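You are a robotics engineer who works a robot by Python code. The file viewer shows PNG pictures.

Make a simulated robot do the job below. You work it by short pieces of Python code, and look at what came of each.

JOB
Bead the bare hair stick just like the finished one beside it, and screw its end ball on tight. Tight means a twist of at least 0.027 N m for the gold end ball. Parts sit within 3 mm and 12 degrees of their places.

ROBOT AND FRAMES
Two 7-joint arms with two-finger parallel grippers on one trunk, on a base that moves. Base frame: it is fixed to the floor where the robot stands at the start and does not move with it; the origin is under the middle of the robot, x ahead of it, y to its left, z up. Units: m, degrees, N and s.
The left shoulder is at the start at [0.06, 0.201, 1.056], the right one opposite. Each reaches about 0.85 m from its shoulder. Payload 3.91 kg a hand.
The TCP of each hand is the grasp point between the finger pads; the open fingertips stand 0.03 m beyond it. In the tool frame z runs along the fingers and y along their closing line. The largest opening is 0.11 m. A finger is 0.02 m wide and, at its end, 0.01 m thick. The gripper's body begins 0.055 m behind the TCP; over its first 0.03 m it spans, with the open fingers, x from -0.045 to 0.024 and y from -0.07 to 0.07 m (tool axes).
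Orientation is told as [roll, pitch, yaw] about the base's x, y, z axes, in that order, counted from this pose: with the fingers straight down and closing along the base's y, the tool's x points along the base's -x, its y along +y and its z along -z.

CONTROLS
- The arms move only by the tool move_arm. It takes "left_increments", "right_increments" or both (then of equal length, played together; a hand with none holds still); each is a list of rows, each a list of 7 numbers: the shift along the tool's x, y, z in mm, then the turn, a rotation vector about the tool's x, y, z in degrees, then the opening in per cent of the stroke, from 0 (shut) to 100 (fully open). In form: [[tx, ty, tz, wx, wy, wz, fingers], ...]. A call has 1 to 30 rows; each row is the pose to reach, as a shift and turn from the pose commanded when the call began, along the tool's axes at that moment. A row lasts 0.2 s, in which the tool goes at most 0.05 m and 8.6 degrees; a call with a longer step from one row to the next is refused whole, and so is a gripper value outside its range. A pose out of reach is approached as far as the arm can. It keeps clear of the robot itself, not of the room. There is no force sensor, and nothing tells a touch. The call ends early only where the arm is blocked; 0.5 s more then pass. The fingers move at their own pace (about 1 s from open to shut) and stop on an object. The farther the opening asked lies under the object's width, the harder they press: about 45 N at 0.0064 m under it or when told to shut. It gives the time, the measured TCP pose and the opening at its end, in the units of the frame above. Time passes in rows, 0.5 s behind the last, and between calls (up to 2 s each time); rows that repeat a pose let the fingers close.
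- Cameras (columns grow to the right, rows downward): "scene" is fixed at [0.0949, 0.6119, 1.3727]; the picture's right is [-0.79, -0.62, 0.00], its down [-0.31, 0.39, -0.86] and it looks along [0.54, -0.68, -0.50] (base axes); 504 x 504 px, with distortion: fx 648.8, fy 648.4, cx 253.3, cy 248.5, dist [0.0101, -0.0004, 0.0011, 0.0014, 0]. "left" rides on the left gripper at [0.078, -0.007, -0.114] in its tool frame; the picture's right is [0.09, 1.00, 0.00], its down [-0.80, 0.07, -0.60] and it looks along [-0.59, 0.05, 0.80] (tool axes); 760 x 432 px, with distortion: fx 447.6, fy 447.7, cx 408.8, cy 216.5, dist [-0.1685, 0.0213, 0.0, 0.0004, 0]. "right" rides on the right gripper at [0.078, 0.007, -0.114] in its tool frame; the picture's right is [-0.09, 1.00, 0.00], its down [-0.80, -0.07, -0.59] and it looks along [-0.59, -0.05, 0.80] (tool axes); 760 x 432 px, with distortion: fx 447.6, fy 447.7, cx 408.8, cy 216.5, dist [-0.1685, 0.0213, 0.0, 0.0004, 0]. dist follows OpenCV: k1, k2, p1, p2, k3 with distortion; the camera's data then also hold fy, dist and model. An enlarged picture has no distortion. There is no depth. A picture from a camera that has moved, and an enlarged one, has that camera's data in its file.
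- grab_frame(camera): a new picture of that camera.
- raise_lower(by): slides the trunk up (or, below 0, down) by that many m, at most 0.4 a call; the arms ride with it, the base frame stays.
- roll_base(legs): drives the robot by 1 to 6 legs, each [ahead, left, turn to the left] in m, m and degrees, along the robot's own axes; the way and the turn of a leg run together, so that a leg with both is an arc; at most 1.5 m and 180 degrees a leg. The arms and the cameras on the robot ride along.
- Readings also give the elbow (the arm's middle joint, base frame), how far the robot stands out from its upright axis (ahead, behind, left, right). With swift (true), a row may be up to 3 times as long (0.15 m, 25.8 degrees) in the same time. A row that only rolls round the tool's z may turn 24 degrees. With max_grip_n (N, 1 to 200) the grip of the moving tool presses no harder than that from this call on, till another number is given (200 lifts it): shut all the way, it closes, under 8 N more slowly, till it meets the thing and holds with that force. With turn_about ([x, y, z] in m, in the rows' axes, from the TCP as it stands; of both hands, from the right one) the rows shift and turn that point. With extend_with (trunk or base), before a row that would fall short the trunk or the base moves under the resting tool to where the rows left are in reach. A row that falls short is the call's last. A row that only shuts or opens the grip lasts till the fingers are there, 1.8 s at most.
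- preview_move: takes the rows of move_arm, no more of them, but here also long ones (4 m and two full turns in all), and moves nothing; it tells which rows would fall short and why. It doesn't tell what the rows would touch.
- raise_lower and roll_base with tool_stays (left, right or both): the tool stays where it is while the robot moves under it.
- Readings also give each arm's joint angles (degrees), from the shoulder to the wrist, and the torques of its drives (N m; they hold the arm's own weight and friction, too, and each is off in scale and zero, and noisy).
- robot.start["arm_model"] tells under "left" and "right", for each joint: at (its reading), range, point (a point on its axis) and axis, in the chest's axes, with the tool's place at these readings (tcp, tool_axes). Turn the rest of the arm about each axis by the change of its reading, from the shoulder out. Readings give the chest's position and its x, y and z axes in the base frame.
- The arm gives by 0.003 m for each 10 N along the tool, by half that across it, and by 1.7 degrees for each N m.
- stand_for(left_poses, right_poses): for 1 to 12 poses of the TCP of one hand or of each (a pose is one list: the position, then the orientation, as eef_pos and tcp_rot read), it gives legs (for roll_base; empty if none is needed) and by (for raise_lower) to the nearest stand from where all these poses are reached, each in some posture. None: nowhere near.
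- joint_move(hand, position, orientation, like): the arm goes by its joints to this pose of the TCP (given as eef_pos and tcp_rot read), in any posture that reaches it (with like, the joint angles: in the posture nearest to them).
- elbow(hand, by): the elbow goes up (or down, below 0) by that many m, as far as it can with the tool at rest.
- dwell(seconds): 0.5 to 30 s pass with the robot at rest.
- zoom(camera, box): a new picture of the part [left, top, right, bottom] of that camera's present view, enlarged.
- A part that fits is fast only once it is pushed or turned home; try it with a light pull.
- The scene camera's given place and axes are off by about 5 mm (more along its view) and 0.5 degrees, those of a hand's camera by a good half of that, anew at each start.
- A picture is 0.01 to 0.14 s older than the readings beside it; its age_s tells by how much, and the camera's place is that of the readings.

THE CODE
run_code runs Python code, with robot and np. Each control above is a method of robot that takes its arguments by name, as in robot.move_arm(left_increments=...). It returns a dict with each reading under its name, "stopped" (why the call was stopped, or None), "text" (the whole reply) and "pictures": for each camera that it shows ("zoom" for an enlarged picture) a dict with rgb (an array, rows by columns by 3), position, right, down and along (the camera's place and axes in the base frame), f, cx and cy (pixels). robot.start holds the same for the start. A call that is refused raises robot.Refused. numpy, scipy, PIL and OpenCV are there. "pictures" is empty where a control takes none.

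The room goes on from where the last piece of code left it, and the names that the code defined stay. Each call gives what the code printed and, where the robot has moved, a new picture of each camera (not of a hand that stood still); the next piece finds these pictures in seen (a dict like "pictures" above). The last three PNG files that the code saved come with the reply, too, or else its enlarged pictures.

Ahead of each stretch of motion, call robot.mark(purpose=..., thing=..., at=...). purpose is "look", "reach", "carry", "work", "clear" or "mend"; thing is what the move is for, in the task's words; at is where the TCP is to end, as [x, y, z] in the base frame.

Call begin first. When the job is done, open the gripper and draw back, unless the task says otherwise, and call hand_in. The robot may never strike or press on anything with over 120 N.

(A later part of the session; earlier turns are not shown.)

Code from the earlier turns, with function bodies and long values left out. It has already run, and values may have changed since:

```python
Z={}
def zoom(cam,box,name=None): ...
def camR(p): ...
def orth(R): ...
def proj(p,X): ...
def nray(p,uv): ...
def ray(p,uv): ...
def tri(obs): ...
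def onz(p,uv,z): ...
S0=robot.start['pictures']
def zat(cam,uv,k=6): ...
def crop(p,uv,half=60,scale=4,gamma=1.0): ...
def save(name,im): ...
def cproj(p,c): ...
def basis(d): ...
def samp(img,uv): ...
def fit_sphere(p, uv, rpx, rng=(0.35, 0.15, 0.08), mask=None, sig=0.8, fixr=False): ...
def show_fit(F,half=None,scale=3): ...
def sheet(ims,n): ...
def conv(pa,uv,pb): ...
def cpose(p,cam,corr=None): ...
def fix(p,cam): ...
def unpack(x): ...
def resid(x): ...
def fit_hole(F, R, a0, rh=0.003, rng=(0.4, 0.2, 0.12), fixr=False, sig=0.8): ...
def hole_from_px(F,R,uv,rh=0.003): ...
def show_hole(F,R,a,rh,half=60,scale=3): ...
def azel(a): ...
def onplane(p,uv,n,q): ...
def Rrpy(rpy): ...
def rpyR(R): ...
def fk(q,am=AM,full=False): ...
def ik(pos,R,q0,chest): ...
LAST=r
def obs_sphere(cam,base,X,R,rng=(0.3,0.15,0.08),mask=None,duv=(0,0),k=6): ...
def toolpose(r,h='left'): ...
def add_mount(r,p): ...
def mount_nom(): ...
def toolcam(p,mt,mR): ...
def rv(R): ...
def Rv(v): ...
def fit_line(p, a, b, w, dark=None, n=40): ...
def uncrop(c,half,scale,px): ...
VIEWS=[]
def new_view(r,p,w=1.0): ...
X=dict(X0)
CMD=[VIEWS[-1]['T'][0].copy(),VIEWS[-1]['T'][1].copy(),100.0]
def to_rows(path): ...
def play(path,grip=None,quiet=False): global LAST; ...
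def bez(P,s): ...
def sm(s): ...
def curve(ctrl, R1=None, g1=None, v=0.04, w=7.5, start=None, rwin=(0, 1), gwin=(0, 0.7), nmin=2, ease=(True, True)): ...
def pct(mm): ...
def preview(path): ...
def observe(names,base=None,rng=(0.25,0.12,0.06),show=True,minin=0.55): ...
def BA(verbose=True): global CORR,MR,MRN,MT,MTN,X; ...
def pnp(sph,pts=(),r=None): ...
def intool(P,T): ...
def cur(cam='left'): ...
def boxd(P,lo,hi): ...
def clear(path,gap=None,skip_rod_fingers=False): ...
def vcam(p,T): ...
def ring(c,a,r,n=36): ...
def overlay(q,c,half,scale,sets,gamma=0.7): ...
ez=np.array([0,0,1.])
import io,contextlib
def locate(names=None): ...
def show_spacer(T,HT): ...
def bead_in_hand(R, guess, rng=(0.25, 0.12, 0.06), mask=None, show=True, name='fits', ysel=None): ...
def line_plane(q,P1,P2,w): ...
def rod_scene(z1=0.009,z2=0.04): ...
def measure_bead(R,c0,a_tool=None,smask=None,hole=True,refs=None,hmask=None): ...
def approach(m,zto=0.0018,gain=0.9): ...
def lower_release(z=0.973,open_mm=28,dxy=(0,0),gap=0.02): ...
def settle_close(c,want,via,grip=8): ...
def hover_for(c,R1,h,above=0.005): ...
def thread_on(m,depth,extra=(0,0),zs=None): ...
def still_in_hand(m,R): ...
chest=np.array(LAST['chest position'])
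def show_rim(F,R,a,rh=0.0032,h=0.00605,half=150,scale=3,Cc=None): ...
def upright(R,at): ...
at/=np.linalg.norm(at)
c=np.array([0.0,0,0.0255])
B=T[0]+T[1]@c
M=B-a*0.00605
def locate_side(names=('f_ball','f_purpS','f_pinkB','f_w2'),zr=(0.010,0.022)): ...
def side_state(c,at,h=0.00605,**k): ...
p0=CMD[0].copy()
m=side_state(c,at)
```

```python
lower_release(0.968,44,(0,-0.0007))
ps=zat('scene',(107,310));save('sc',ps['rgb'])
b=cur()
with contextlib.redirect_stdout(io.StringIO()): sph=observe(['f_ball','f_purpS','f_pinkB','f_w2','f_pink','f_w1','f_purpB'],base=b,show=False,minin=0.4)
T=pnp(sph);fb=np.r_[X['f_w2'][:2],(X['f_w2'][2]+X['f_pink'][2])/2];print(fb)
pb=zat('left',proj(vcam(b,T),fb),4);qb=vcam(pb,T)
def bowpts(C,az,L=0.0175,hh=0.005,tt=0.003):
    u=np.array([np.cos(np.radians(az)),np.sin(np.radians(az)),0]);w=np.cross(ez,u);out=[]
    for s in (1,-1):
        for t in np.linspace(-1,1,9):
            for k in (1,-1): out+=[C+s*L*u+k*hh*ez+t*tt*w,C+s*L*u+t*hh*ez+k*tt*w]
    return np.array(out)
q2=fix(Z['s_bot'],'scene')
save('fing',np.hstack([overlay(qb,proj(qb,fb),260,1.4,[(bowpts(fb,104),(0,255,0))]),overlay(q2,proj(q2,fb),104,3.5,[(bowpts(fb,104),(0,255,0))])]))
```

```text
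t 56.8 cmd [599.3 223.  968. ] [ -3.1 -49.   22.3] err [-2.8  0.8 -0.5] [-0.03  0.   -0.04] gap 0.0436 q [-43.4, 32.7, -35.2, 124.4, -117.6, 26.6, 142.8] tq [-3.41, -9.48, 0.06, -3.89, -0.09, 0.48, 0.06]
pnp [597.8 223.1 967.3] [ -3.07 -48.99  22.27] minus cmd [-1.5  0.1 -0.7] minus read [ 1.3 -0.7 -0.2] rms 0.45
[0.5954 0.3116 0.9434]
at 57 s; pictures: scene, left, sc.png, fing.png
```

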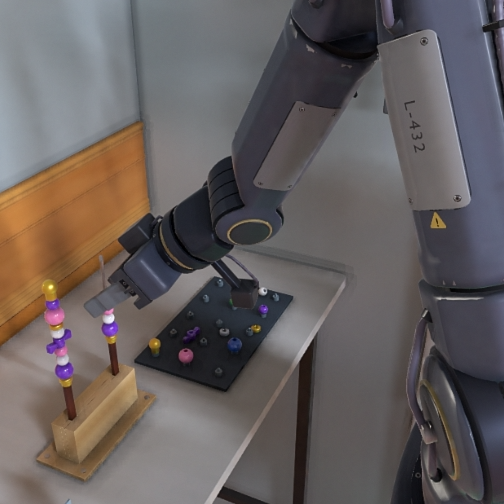

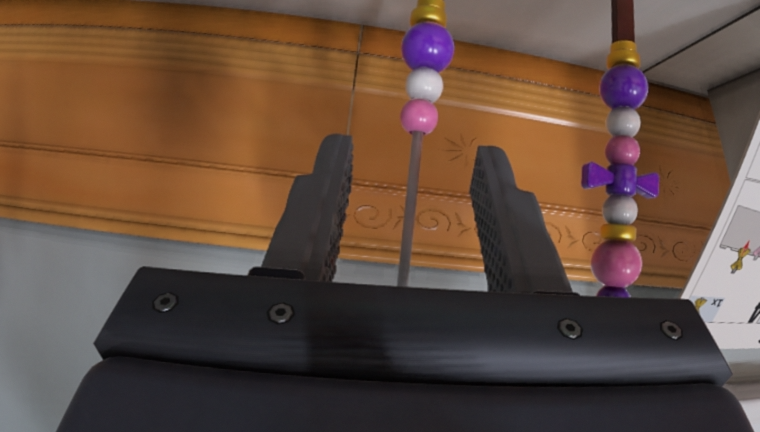

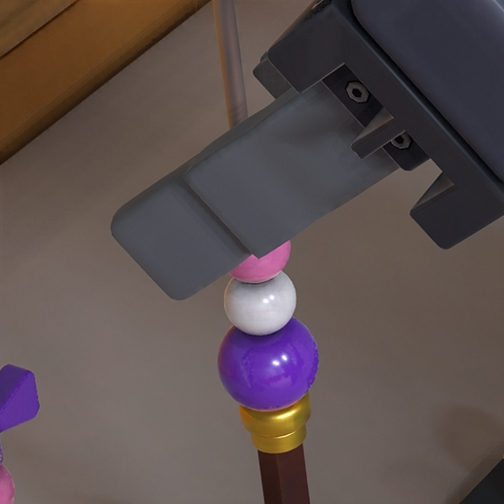

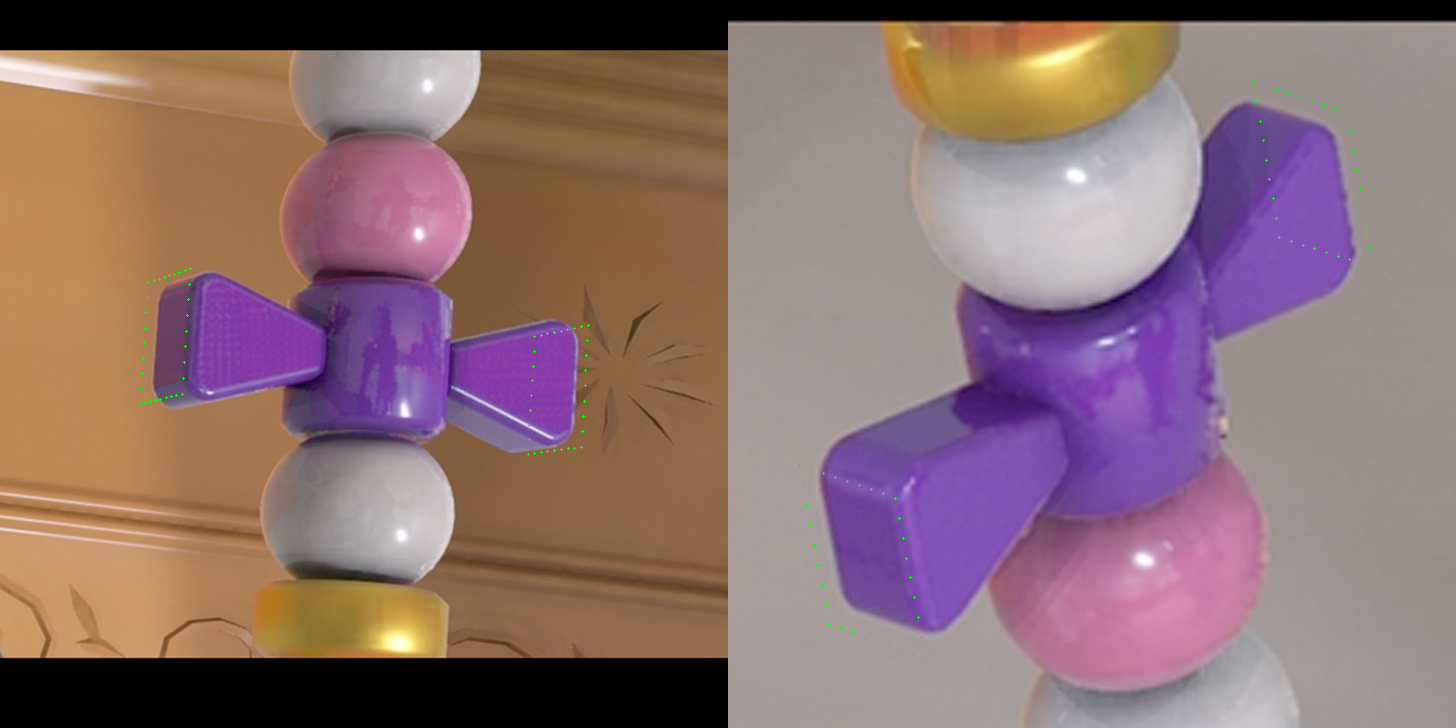

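```python
G=np.array([X['bow'][0]+0.0008,X['bow'][1]+0.0005,0.7903+0.0262]);G1=G+[0,0,0.003]
p0=CMD[0]
path=curve([p0+[-0.065,-0.025,0.01],[0.60,0.08,1.02],G1+[0,0,0.12],G1],Rrpy([0,0,8]),pct(46),v=0.03,w=6,rwin=(0.15,0.8))
clear(path);preview(path)
robot.mark(purpose='reach',thing='purple bow bead',at=G.tolist())
r=play(path)
T=locate(['green','pinkB','ball','white2','purpS','blueB'])
b=cur();pb=zat('left',(413,160),3.5);qb=vcam(pb,T);Cb=np.r_[X['bow'][:2],0.7903]
def bowsets(C,az,a=ez): return [(bowpts(C,az,0.0167,0.005,0.003),(0,255,0)),(ring(C+0.0062*ez,ez,0.0031),(255,255,0)),(ring(C+0.0055*ez,ez,0.006,50),(255,0,0))]
save('fing',overlay(qb,(380,217),300,2.2,bowsets(Cb,98),0.6)[180:1140])
```

```text
{('finished', 'finger'): 29, ('finished', 'body'): 37, ('finished', 'cam'): 120, ('rod', 'finger'): 14, ('rod', 'body'): 43, ('rod', 'cam'): 106}
15 every row is in reach
t 60.2 cmd [635.7  74.7 819.5] [-0.  0.  8.] err [-0.7 -0.6  1.3] [0.08 0.11 0.2 ] gap 0.0457 q [-17.5, 62.2, -1.6, 78.1, -24.1, 48.2, 42.4] tq [-5.49, -18.38, 1.95, -4.28, 0.06, -0.14, 0.08]
['green', 'pinkB', 'white2'] pnp [634.4  74.8 820.6] [0.12 0.1  8.15] minus cmd [-1.3  0.1  1.1] minus read [-0.6  0.7 -0.2] rms 0.37
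at 60 s; pictures: scene, left, fing.png
```

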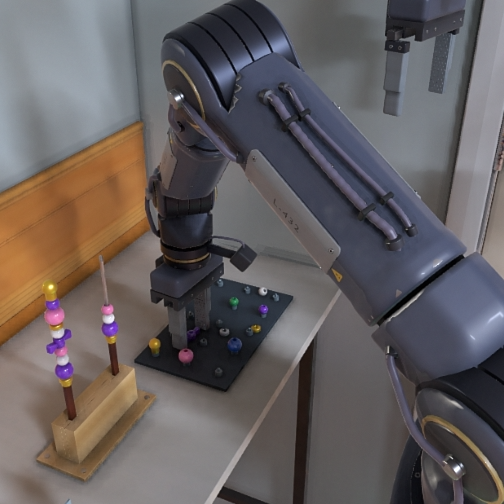

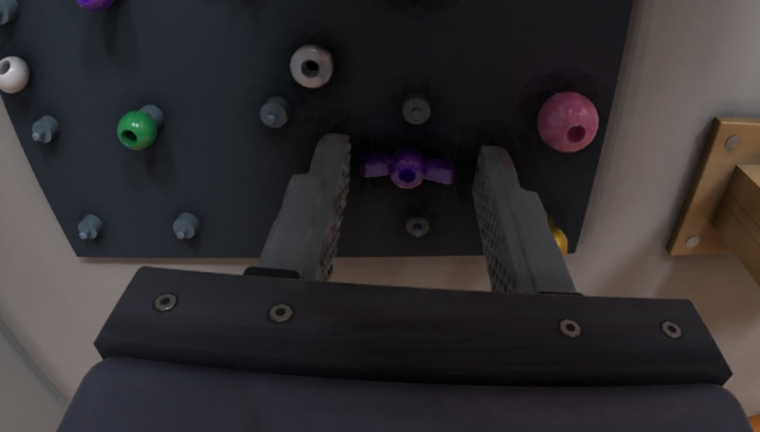

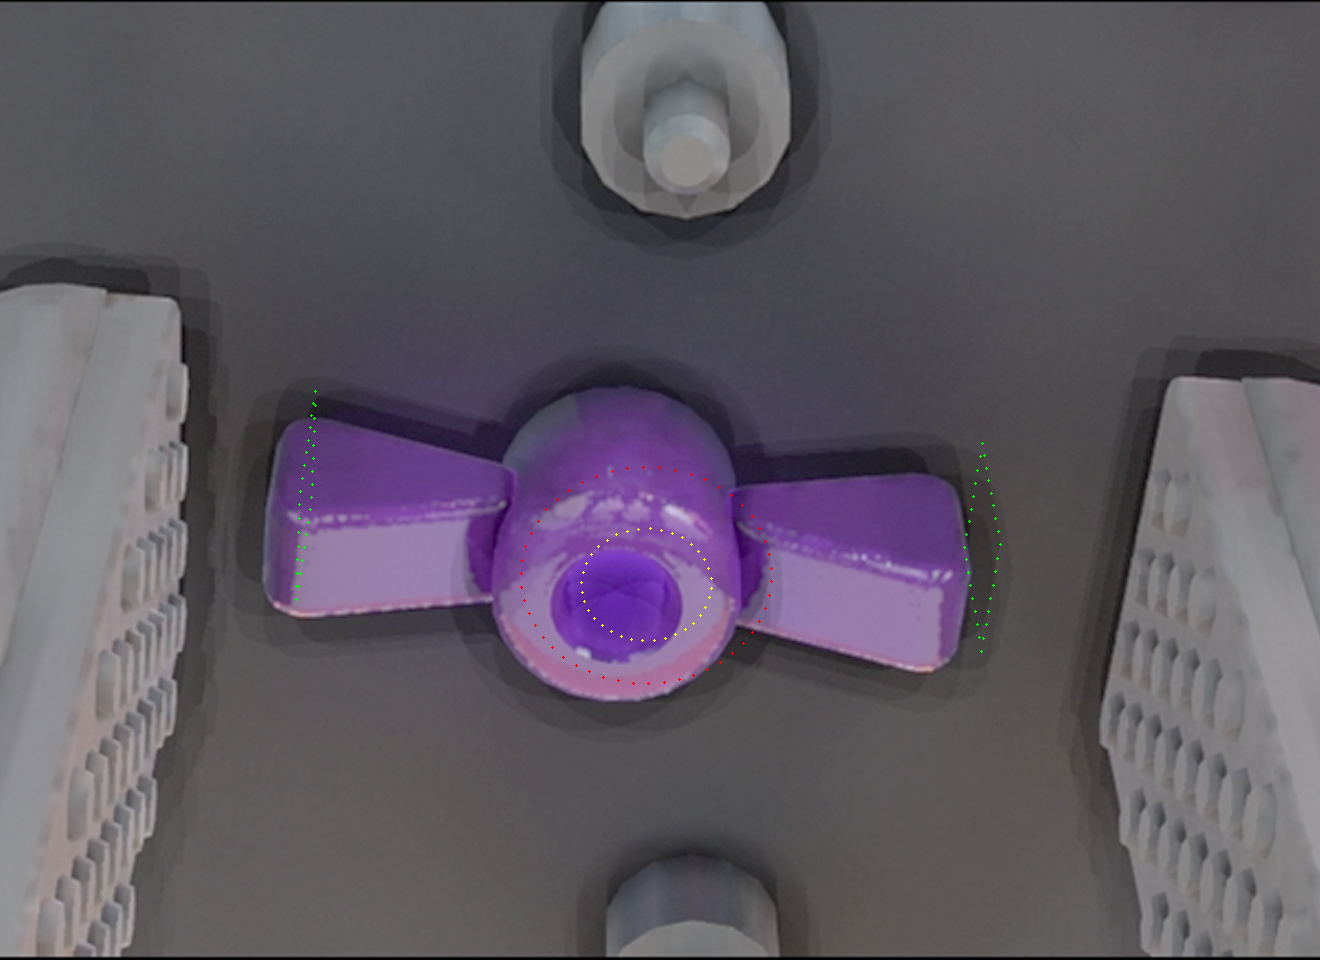

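```python
Ht=onz(qb,(80+616/2.2,-83+786/2.2),0.7965);Cb=Ht-0.0062*ez;c=intool(Cb,T);print(Cb*1000,c*1000)
r=settle_close(c,[0.0,0,0.0262],39)
T=locate(['green','pinkB','ball','white2','purpS','blueB']);c=intool(Cb,T);print(c*1000)
pb=zat('left',(413,165),3.5);qb=vcam(pb,T)
save('fing',overlay(qb,(380,217),300,2.2,bowsets(Cb,98),0.6)[180:1140])
```

```text
[636.379   73.0432 790.3   ] [-1.7466 -2.075  30.3039]
t 61.9 cmd [637.7  72.9 815.4] [-0.  0.  8.] err [-0.3  0.9  1.2] [-0.13  0.18  0.2 ] gap 0.0336 q [-17.3, 63.1, -1.5, 77.2, -24.0, 48.3, 42.2] tq [-5.41, -18.17, 1.88, -4.36, 0.15, -0.01, 0.06]
['green', 'pinkB', 'white2'] pnp [637.1  73.4 816.4] [-0.07  0.2   8.14] minus cmd [-0.6  0.6  1. ] minus read [-0.3 -0.4 -0.2] rms 0.34
[ 0.6819 -0.2493 26.0683]
at 62 s; pictures: scene, left, fing.png
```

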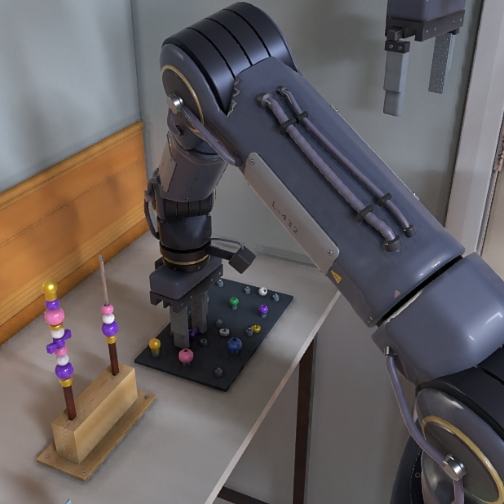

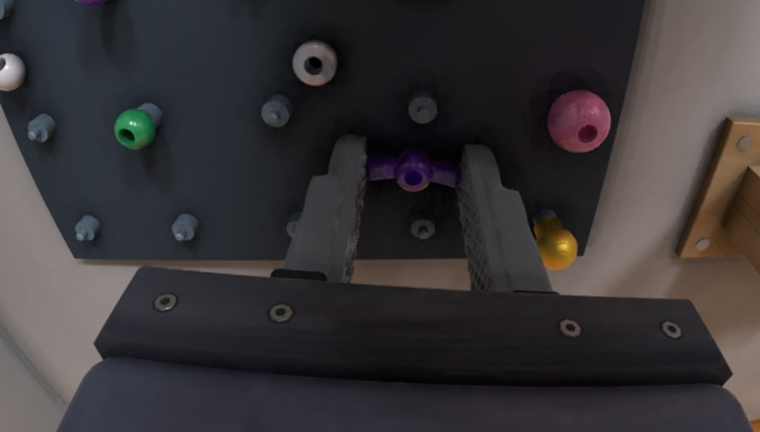

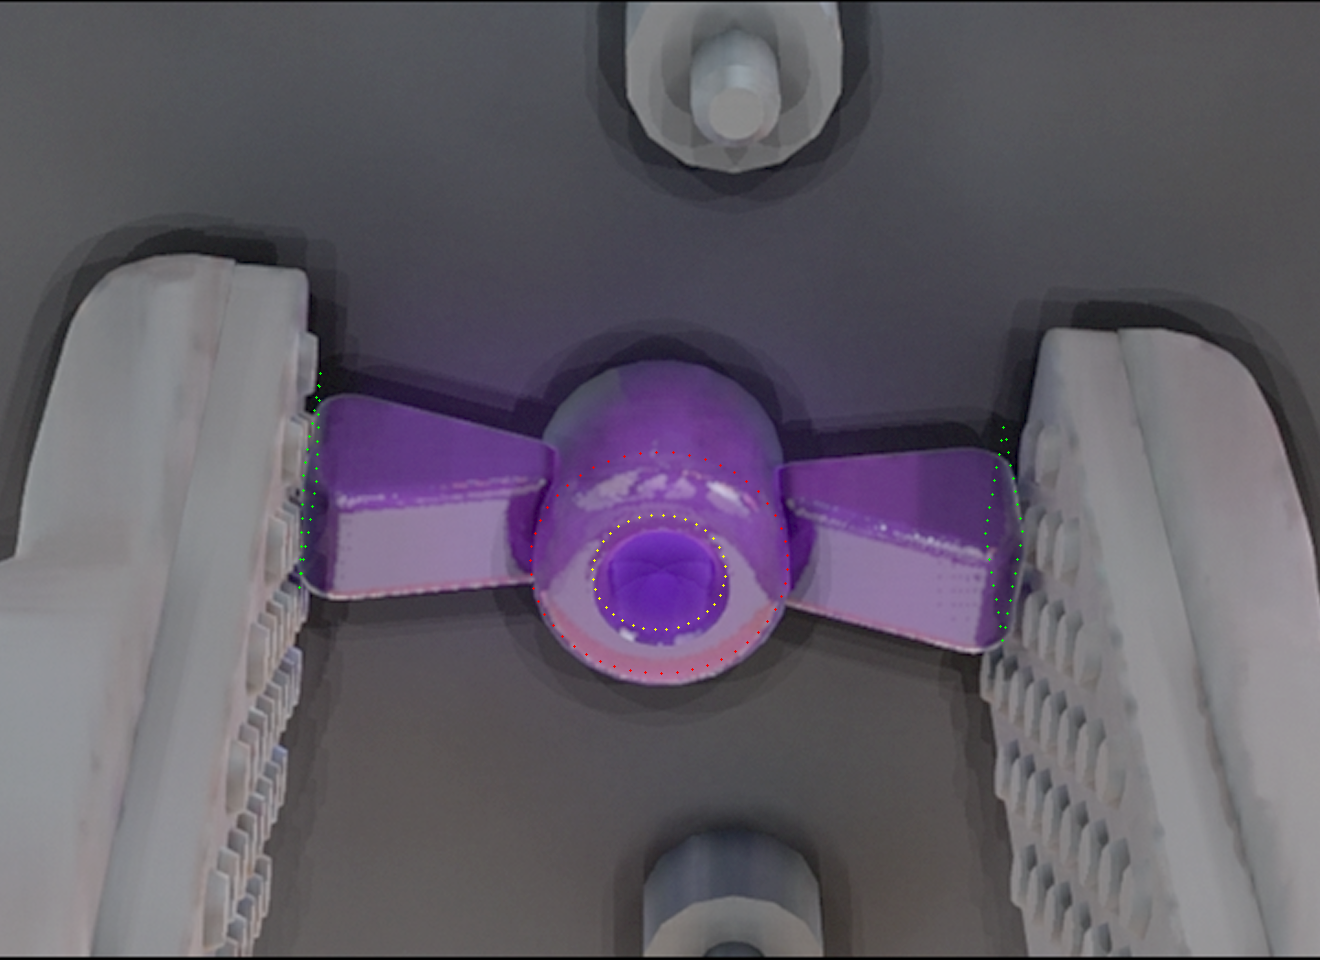

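```python
c=np.array([-0.0001,0,0.026]);R1=Rrpy([0,0,14.2]);H=hover_for(c,R1,0.0062,0.006);p0=CMD[0]
path=curve([p0+[0,0,0.17],[0.625,0.12,1.10],H+[0,-0.005,0.045],H],R1,v=0.035,rwin=(0.1,0.8))
clear(path,0.034)
robot.mark(purpose='carry',thing='purple bow bead onto the bare hair stick',at=[float(H[0]),float(H[1]),0.97])
r=play(path)
REF=['white2','green','pinkB','purpS','ball','f_ball','f_pinkB','f_purpB','f_purpS']
def bow_state(c):
    T=locate();C=T[0]+T[1]@c;print('centre-tip',((C-X['tip'])*1000).round(2))
    pb=zat('left',(413,160),4);qb=vcam(pb,T);ps=zat('scene',proj(fix(S0['scene'],'scene'),C));qs=fix(ps,'scene')
    s=bowsets(C,90+rpyR(T[1])[2])+[(ring(C-0.0055*ez,ez,0.006,50),(255,0,0)),(ring(X['neck'],ez,0.002),(0,255,255))]
    save('fing',np.hstack([overlay(qb,(380,217),200,2,s,0.6),overlay(qs,(252,262),100,4,s)]));return T,C,qb,qs
T,C,qb,qs=bow_state(c)
```

```text
{('finished', 'finger'): 44, ('finished', 'body'): 75, ('finished', 'cam'): 126, ('rod', 'finger'): 16, ('rod', 'body'): 68, ('rod', 'cam'): 127}
t 65.0 cmd [ 616.3  228.6 1041.8] [ 0.   0.  14.2] err [-1.1 -1.6  0.9] [ 0.14  0.24 -0.  ] gap 0.0336 q [-10.0, 30.9, -1.2, 80.3, -20.2, 73.2, 29.8] tq [-4.77, -14.06, 2.2, -6.09, 0.09, -0.03, 0.14]
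['ball', 'f_ball', 'f_pinkB', 'f_purpB', 'f_purpS'] pnp [ 615.2  228.  1042.4] [ 0.26  0.2  14.16] minus cmd [-1.2 -0.6  0.6] minus read [-0.   1.  -0.3] rms 0.64
centre-tip [-0.79 -1.38 12.11]
at 65 s; pictures: scene, left, fing.png
```

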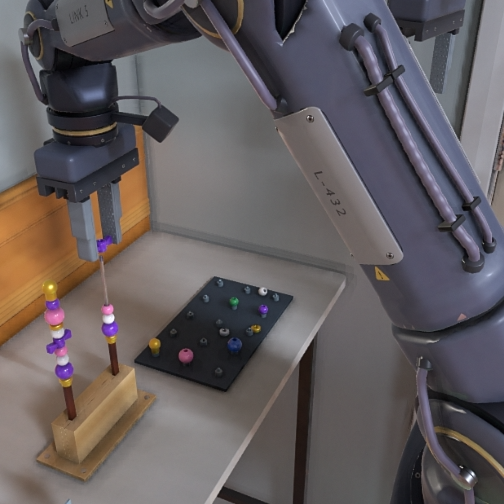

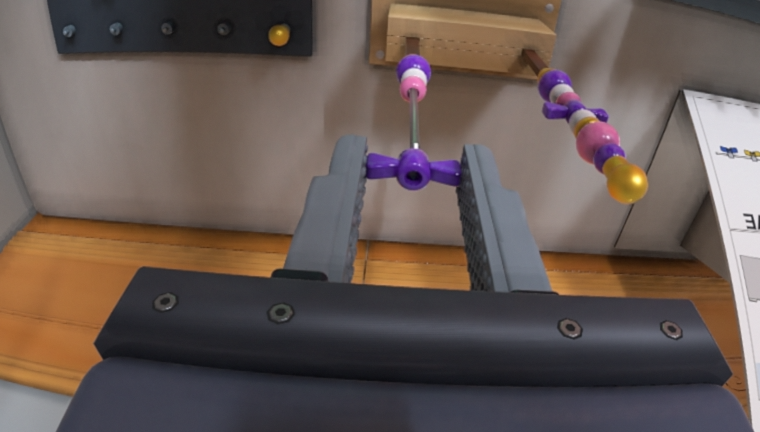

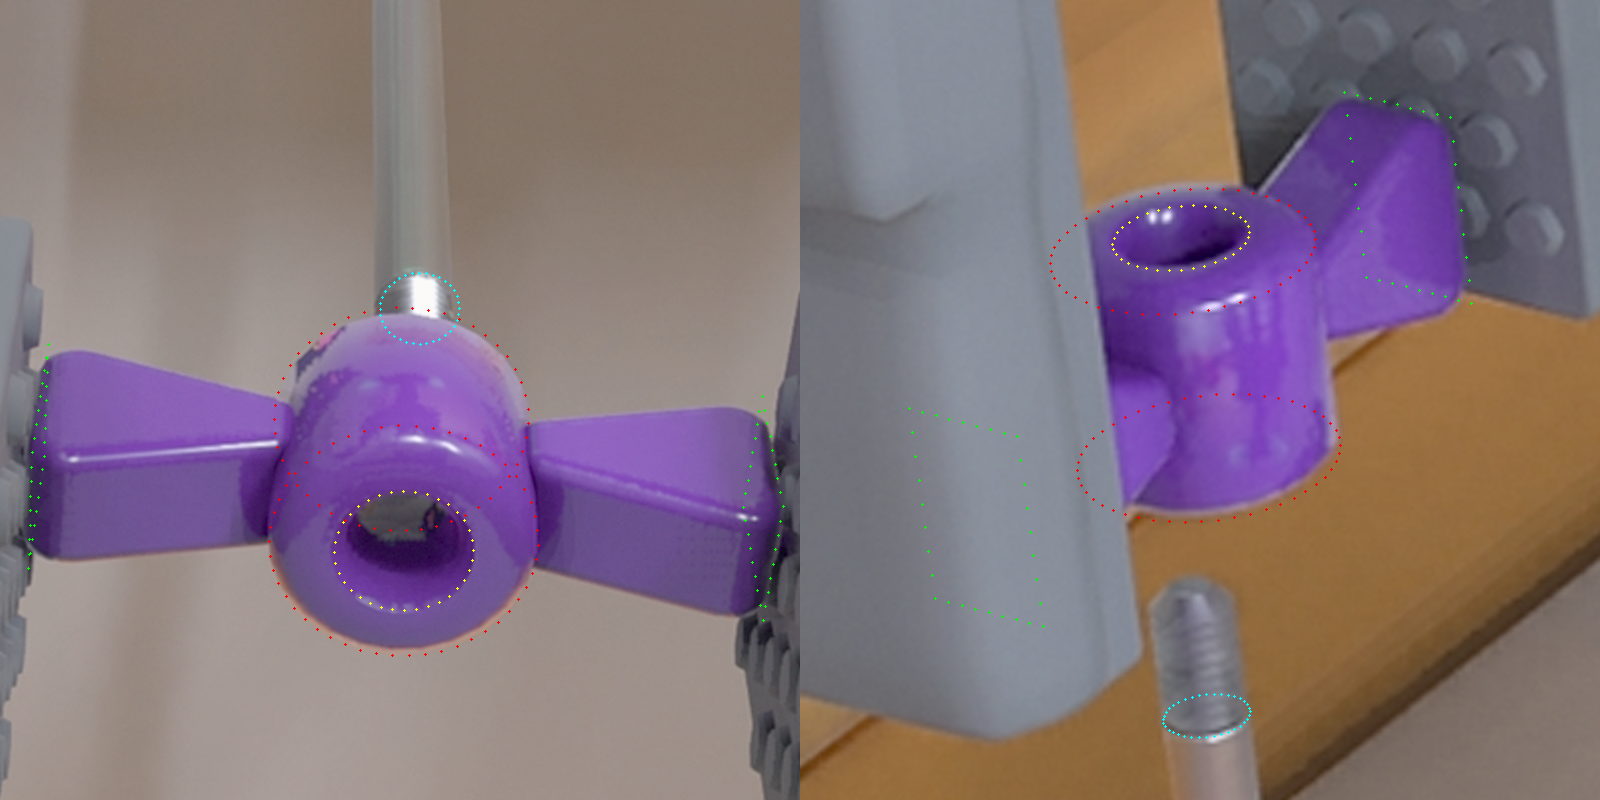

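```python
p0=CMD[0].copy()
r=play([(p0+[0.0005,0.0004,-0.002],CMD[1],0),(p0+[0.0005,0.0004,-0.0045],CMD[1],0)])
T,C,qb,qs=bow_state(c)
```

```text
t 65.6 cmd [ 616.8  229.  1037.3] [ 0.   0.  14.2] err [-1.  -0.9  0.4] [ 0.14  0.24 -0.  ] gap 0.0336 q [-9.7, 31.2, -1.3, 80.8, -20.2, 72.4, 29.8] tq [-4.35, -14.49, 2.29, -5.72, 0.05, -0.12, 0.17]
['ball', 'f_ball', 'f_pinkB', 'f_purpB', 'f_purpS'] pnp [ 615.7  228.8 1038.3] [ 0.25  0.21 14.16] minus cmd [-1.2 -0.2  1. ] minus read [-0.1  0.7  0.6] rms 0.73
centre-tip [-0.3  -0.59  7.97]
at 66 s; pictures: scene, left, fing.png
```

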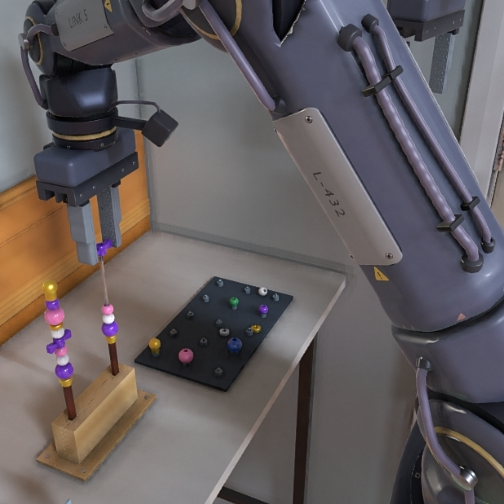

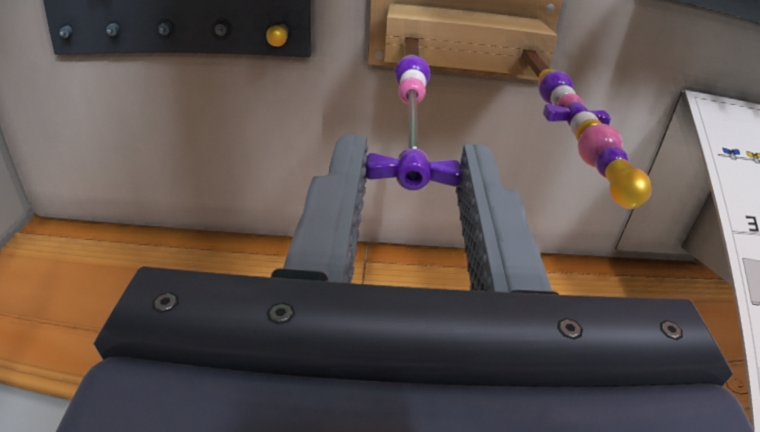

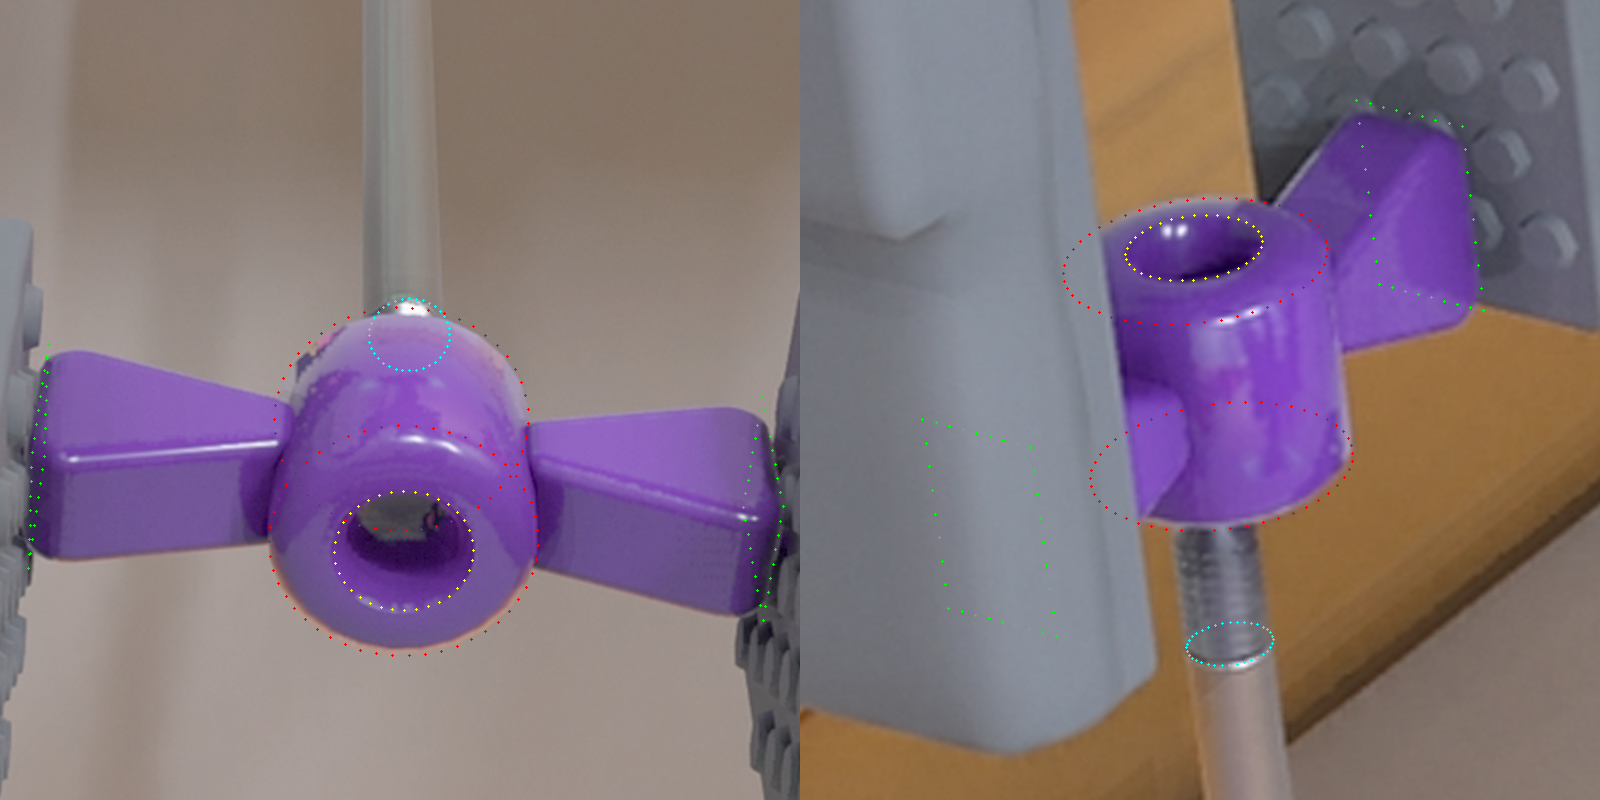

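```python
p0=CMD[0].copy()
r=play([(p0+[0.0003,0,-z*1e-3],CMD[1],0) for z in (1.5,4,7.5,12,17,22)])
T,C,qb,qs=bow_state(c)
```

```text
t 67.1 cmd [ 617.1  229.  1015.3] [ 0.   0.  14.2] err [-1.9  1.9 -0.6] [ 0.12  0.34 -0.  ] gap 0.0336 q [-8.9, 32.5, -1.6, 82.5, -20.5, 69.2, 29.8] tq [-4.41, -14.39, 2.14, -5.55, 0.07, -0.15, 0.15]
['ball', 'f_pinkB', 'f_purpB', 'f_purpS'] pnp [ 616.5  230.5 1017.6] [ 0.23  0.28 14.16] minus cmd [-0.6  1.6  2.3] minus read [ 1.3 -0.4  2.9] rms 1.13
centre-tip [  0.54   1.13 -12.71]
at 67 s; pictures: scene, left, fing.png
```

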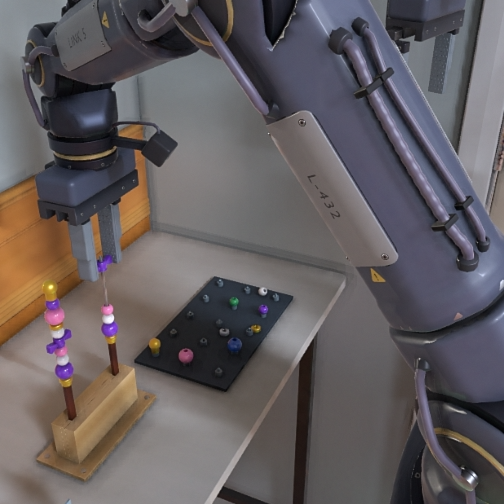

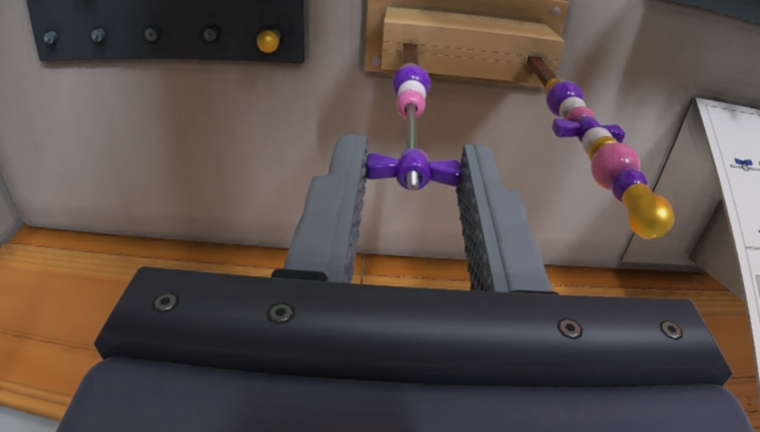

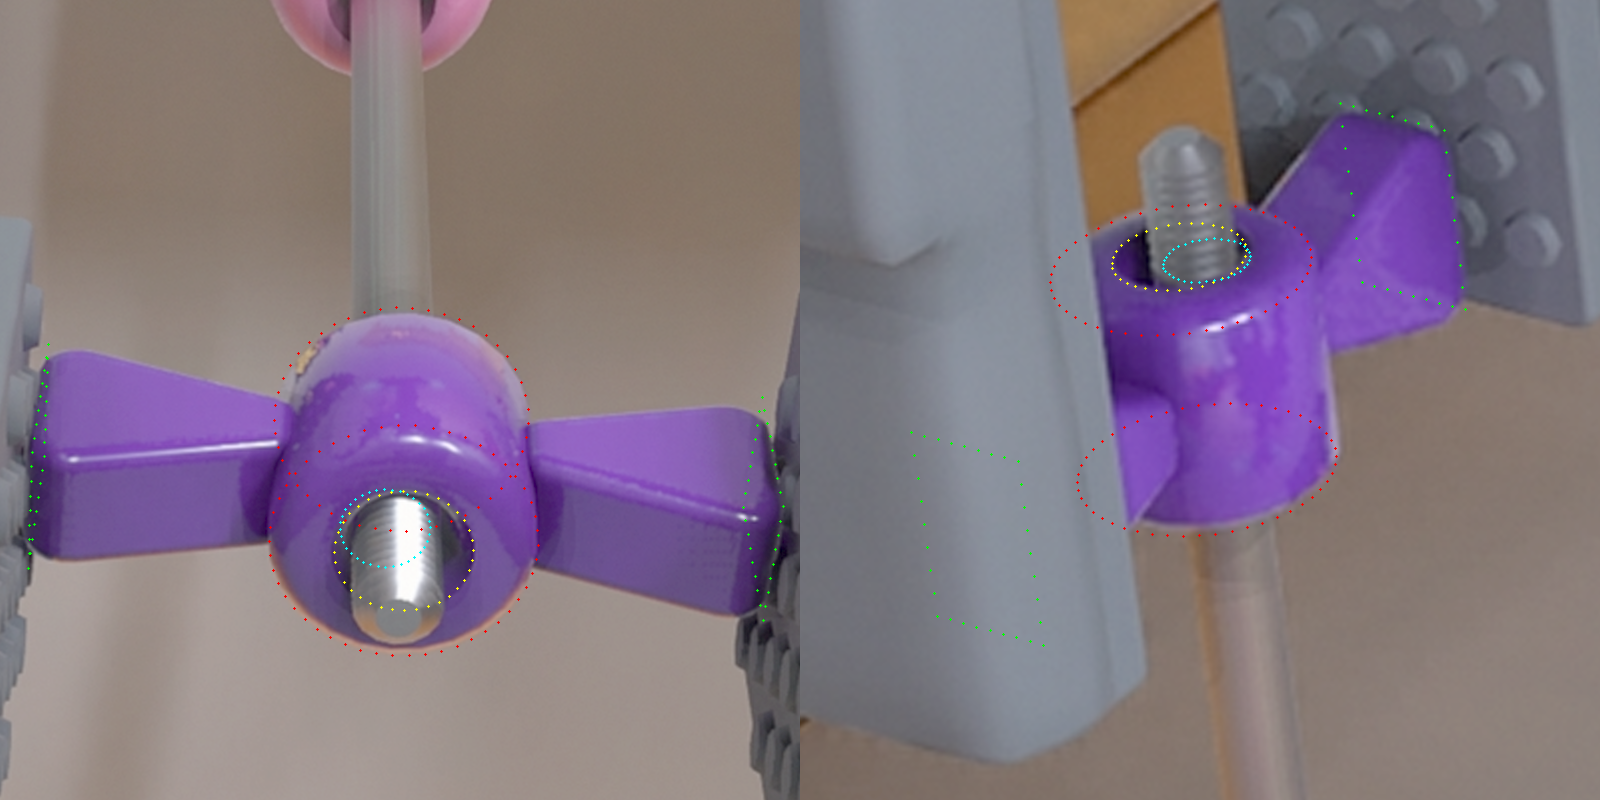

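```python
p0=CMD[0].copy();p1=np.array([p0[0]-0.0003,p0[1]-0.0012,0.9700])
path=curve([p0+[-0.0003,-0.0012,-0.003],p1],v=0.012);clear(path,0.034)
r=play(path)
REF2=['ball','f_pinkB','f_purpB','f_purpS','f_w1','green','pinkB']
T=locate(REF2);C=T[0]+T[1]@c;print(C*1000)
ps=zat('scene',proj(fix(S0['scene'],'scene'),C));qs=fix(ps,'scene')
save('sc',crop(ps,(252,262),150,2.5,0.7))
```

```text
{('finished', 'finger'): 36, ('finished', 'body'): 11, ('finished', 'cam'): 75, ('rod', 'finger'): 13, ('rod', 'body'): 19, ('rod', 'cam'): 63}
t 68.6 cmd [616.8 227.8 970. ] [ 0.   0.  14.2] err [ 0.7 -0.7  0.3] [ 0.12  0.34 -0.  ] gap 0.0336 q [-7.8, 36.0, -2.4, 85.7, -21.2, 62.3, 30.6] tq [-4.05, -15.02, 2.28, -5.46, 0.19, -0.13, 0.08]
['ball', 'f_pinkB', 'f_purpB'] pnp [617.5 228.  970.7] [ 0.22  0.28 14.17] minus cmd [0.6 0.2 0.7] minus read [-0.   0.9  0.4] rms 0.61
[617.4009 228.0736 944.7392]
at 69 s; pictures: scene, left, sc.png
```

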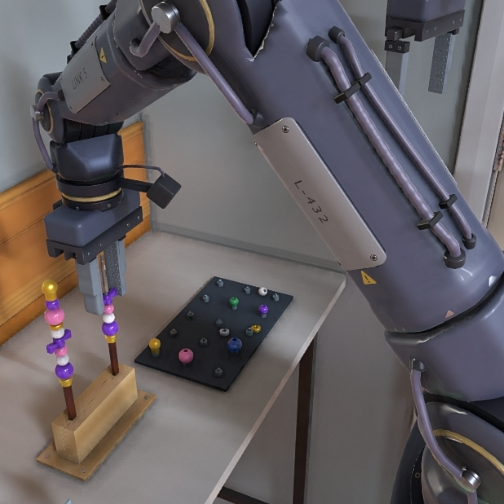

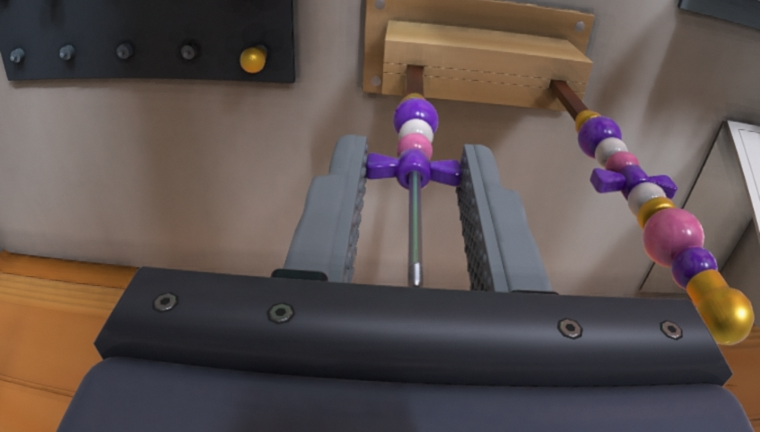

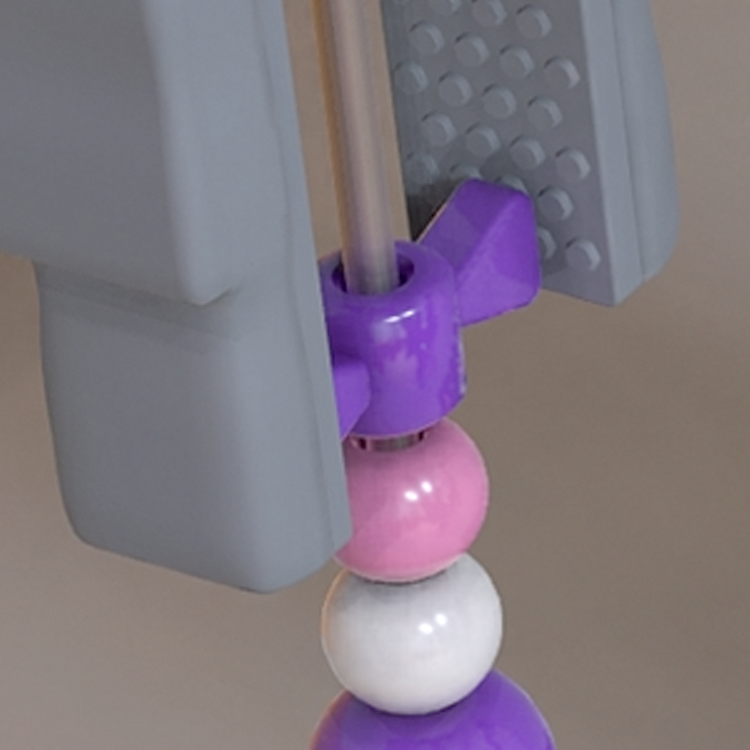

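```python
p1=CMD[0]+[-0.0008,0.0008,-0.0013]
r=play([(p1,CMD[1],0),(p1,CMD[1],0),(p1,CMD[1],pct(44))])
ps=zat('scene',proj(fix(S0['scene'],'scene'),C));save('sc',crop(ps,(252,262),150,2.5,0.7))
AX=[];ims=[]
for W in [w for w in VIEWS if 'T' in w and any(n=='white2' for n,F in w['sph'])]:
    F=dict(W['sph'])['white2'];Rc=MR@W['T'][1].T
    a,rh=fit_hole(F,0.007,Rc@[-0.75,0.02,0.66],rh=0.0031,rng=(0.25,0.15,0.1));aw=Rc.T@a;print(azel(aw),rh);AX.append(aw)
aw=np.median(AX,0);aw/=np.linalg.norm(aw);print(azel(aw))
yaw=azel(aw)[0]%360-180
R0=Rrpy([0,-30,yaw]);want=np.array([0.0045,0,0.0266])
G=X['white2']-R0@want;G1=G-R0[:,2]*0.004+[0.0008,0.0004,0.002];p0=CMD[0]
path=curve([p0+[0,0,0.03],p0+[-0.10,-0.03,0.04],[0.57,0.0,1.0],G1-R0[:,2]*0.12,G1],R0,pct(26),v=0.03,w=6,rwin=(0.25,0.85),gwin=(0.4,0.7))
clear(path);preview(path);print(G,rpyR(R0))
q=np.array(LAST['left_joint angles'])
for p,R,g in path[::2]:
    q,e=ik(p,R,q,chest);print(p.round(3),q.round(0),(fk(q,full=True)[2][3]+chest).round(2))
```

```text
t 70.1 cmd [616.  228.6 968.7] [ 0.   0.  14.2] err [ 0.6 -0.1  0.4] [-0.12  0.07  0.1 ] gap 0.0442 q [-7.5, 35.7, -2.4, 86.3, -21.0, 61.8, 30.4] tq [-4.71, -14.61, 2.23, -5.47, 0.13, -0.11, 0.09]
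[177.6  48.3] 0.0030286292181229534
[176.3  47.6] 0.002997988008856163
[178.   48.1] 0.0031130990014526633
[177.9  48.1] 0.0031106093124757413
[177.9  48.1] 0.003110174761769524
[177.4  48.2] 0.0031085948750034197
[177.7  48.1]
{('finished', 'finger'): 30, ('finished', 'body'): 10, ('finished', 'cam'): 74, ('rod', 'finger'): 13, ('rod', 'body'): 18, ('rod', 'cam'): 62}
17 every row is in reach
[ 0.617  -0.0838  0.8164] [  0.  -30.   -2.3]
[0.614 0.228 0.975] [ -8.  35.  -2.  86. -21.  62.  31.] [0.35 0.31 1.33]
[0.584 0.194 0.993] [-13.  31.  -2.  92. -21.  63.  36.] [0.33 0.3  1.34]
[0.566 0.139 0.993] [-20.  30.  -1.  98. -26.  55.  45.] [0.31 0.28 1.35]
[0.561 0.083 0.983] [-29.  33.  -2. 102. -32.  48.  55.] [0.32 0.25 1.35]
[0.562 0.029 0.965] [-38.  39.  -5. 102. -39.  41.  65.] [0.32 0.21 1.35]
[ 0.569 -0.021  0.937] [-46.  47.  -9. 100. -46.  34.  74.] [0.33 0.15 1.33]
[ 0.582 -0.06   0.897] [-51.  57. -15.  96. -51.  27.  82.] [0.33 0.09 1.31]
[ 0.602 -0.081  0.847] [-50.  67. -16.  88. -52.  24.  85.] [0.35 0.06 1.26]
[ 0.616 -0.083  0.822] [-49.  71. -16.  85. -52.  23.  85.] [0.37 0.05 1.24]
at 70 s; pictures: scene, left, sc.png
```

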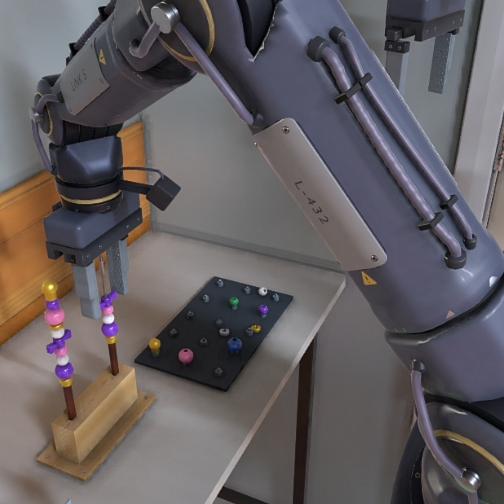

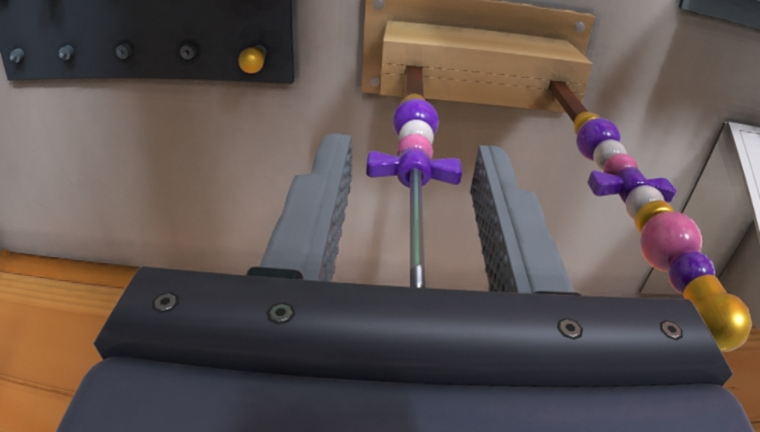

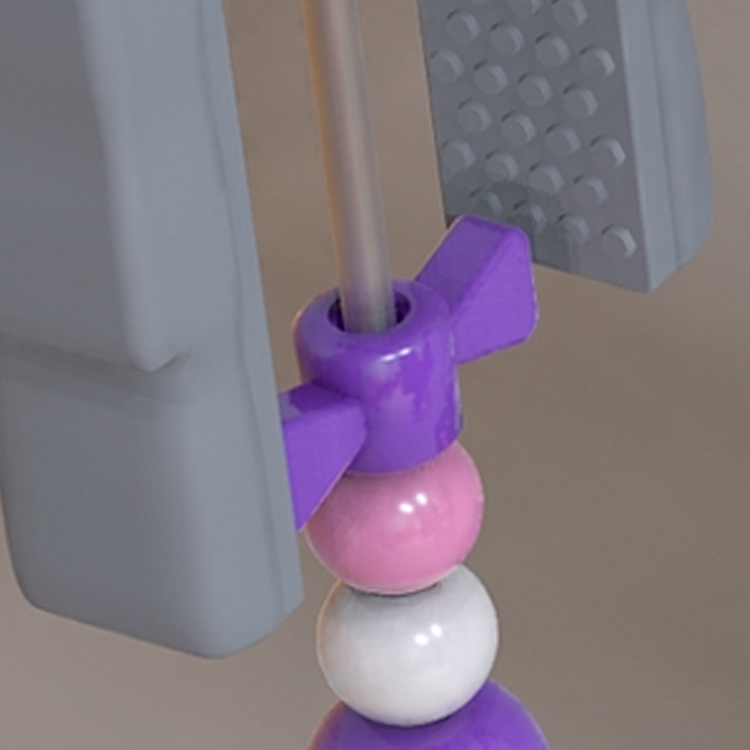

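```python
R0=Rrpy([0,-22,yaw]);want=np.array([0.0034,0,0.0266])
G=X['white2']-R0@want;G1=G-R0[:,2]*0.003+[0.0008,0.0004,0.0015];p0=CMD[0]
path=curve([p0+[0,0,0.06],p0+[-0.09,-0.02,0.05],[0.60,0.0,1.0],G1-R0[:,2]*0.10,G1],R0,pct(26),v=0.03,w=6,rwin=(0.25,0.85),gwin=(0.4,0.7))
print(np.array([p for p,R,g in path[:4]]))
clear(path);preview(path)
robot.mark(purpose='reach',thing='second white bead',at=G.tolist())
r=play(path);print(r['left_elbow'],r['right_eef_pos'])
c,F,d=bead_in_hand(0.007,want+[0,0,0.004])
ac,rh=fit_hole(F,0.007,MR@R0.T@aw,rh=0.0031,rng=(0.3,0.15,0.08));print(MR.T@ac,R0.T@aw,rh)
T=locate(['white2','green','purpS']);print(intool(X['white2'],T)*1000)
save('fits',show_hole(F,0.007,ac,rh,200,1.5))
```

```text
[[0.6155 0.2284 0.9759]
 [0.6073 0.2235 0.9952]
 [0.5922 0.2024 1.0068]
 [0.5833 0.1748 1.0076]]
{('finished', 'finger'): 30, ('finished', 'body'): 10, ('finished', 'cam'): 74, ('rod', 'finger'): 11, ('rod', 'body'): 18, ('rod', 'cam'): 62}
17 every row is in reach
t 74.4 cmd [619.3 -83.5 821.4] [  0.  -22.   -2.3] err [ 2.3 -1.2  0.2] [ 0.01  0.2  -0.1 ] gap 0.0303 q [-41.0, 70.2, -7.7, 78.7, -41.8, 32.0, 68.6] tq [-4.35, -19.56, 1.1, -4.6, -0.06, -0.21, 0.03]
[0.3941, 0.0835, 1.2351] [0.4266, -0.1289, 1.1618]
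in tool [ 5.4   1.14 30.41] inl 1.0
[ 0.4507  0.0232 -0.8924] [ 0.4402 -0.0001 -0.8979] 0.002891941059067419
['white2', 'green', 'purpS'] pnp [620.5 -85.  821. ] [  0.01 -21.79  -2.41] minus cmd [ 1.3 -1.6 -0.4] minus read [-1.1 -0.3 -0.6] rms 0.37
[ 5.6656  1.0945 29.8886]
at 74 s; pictures: scene, left, fits.png
```

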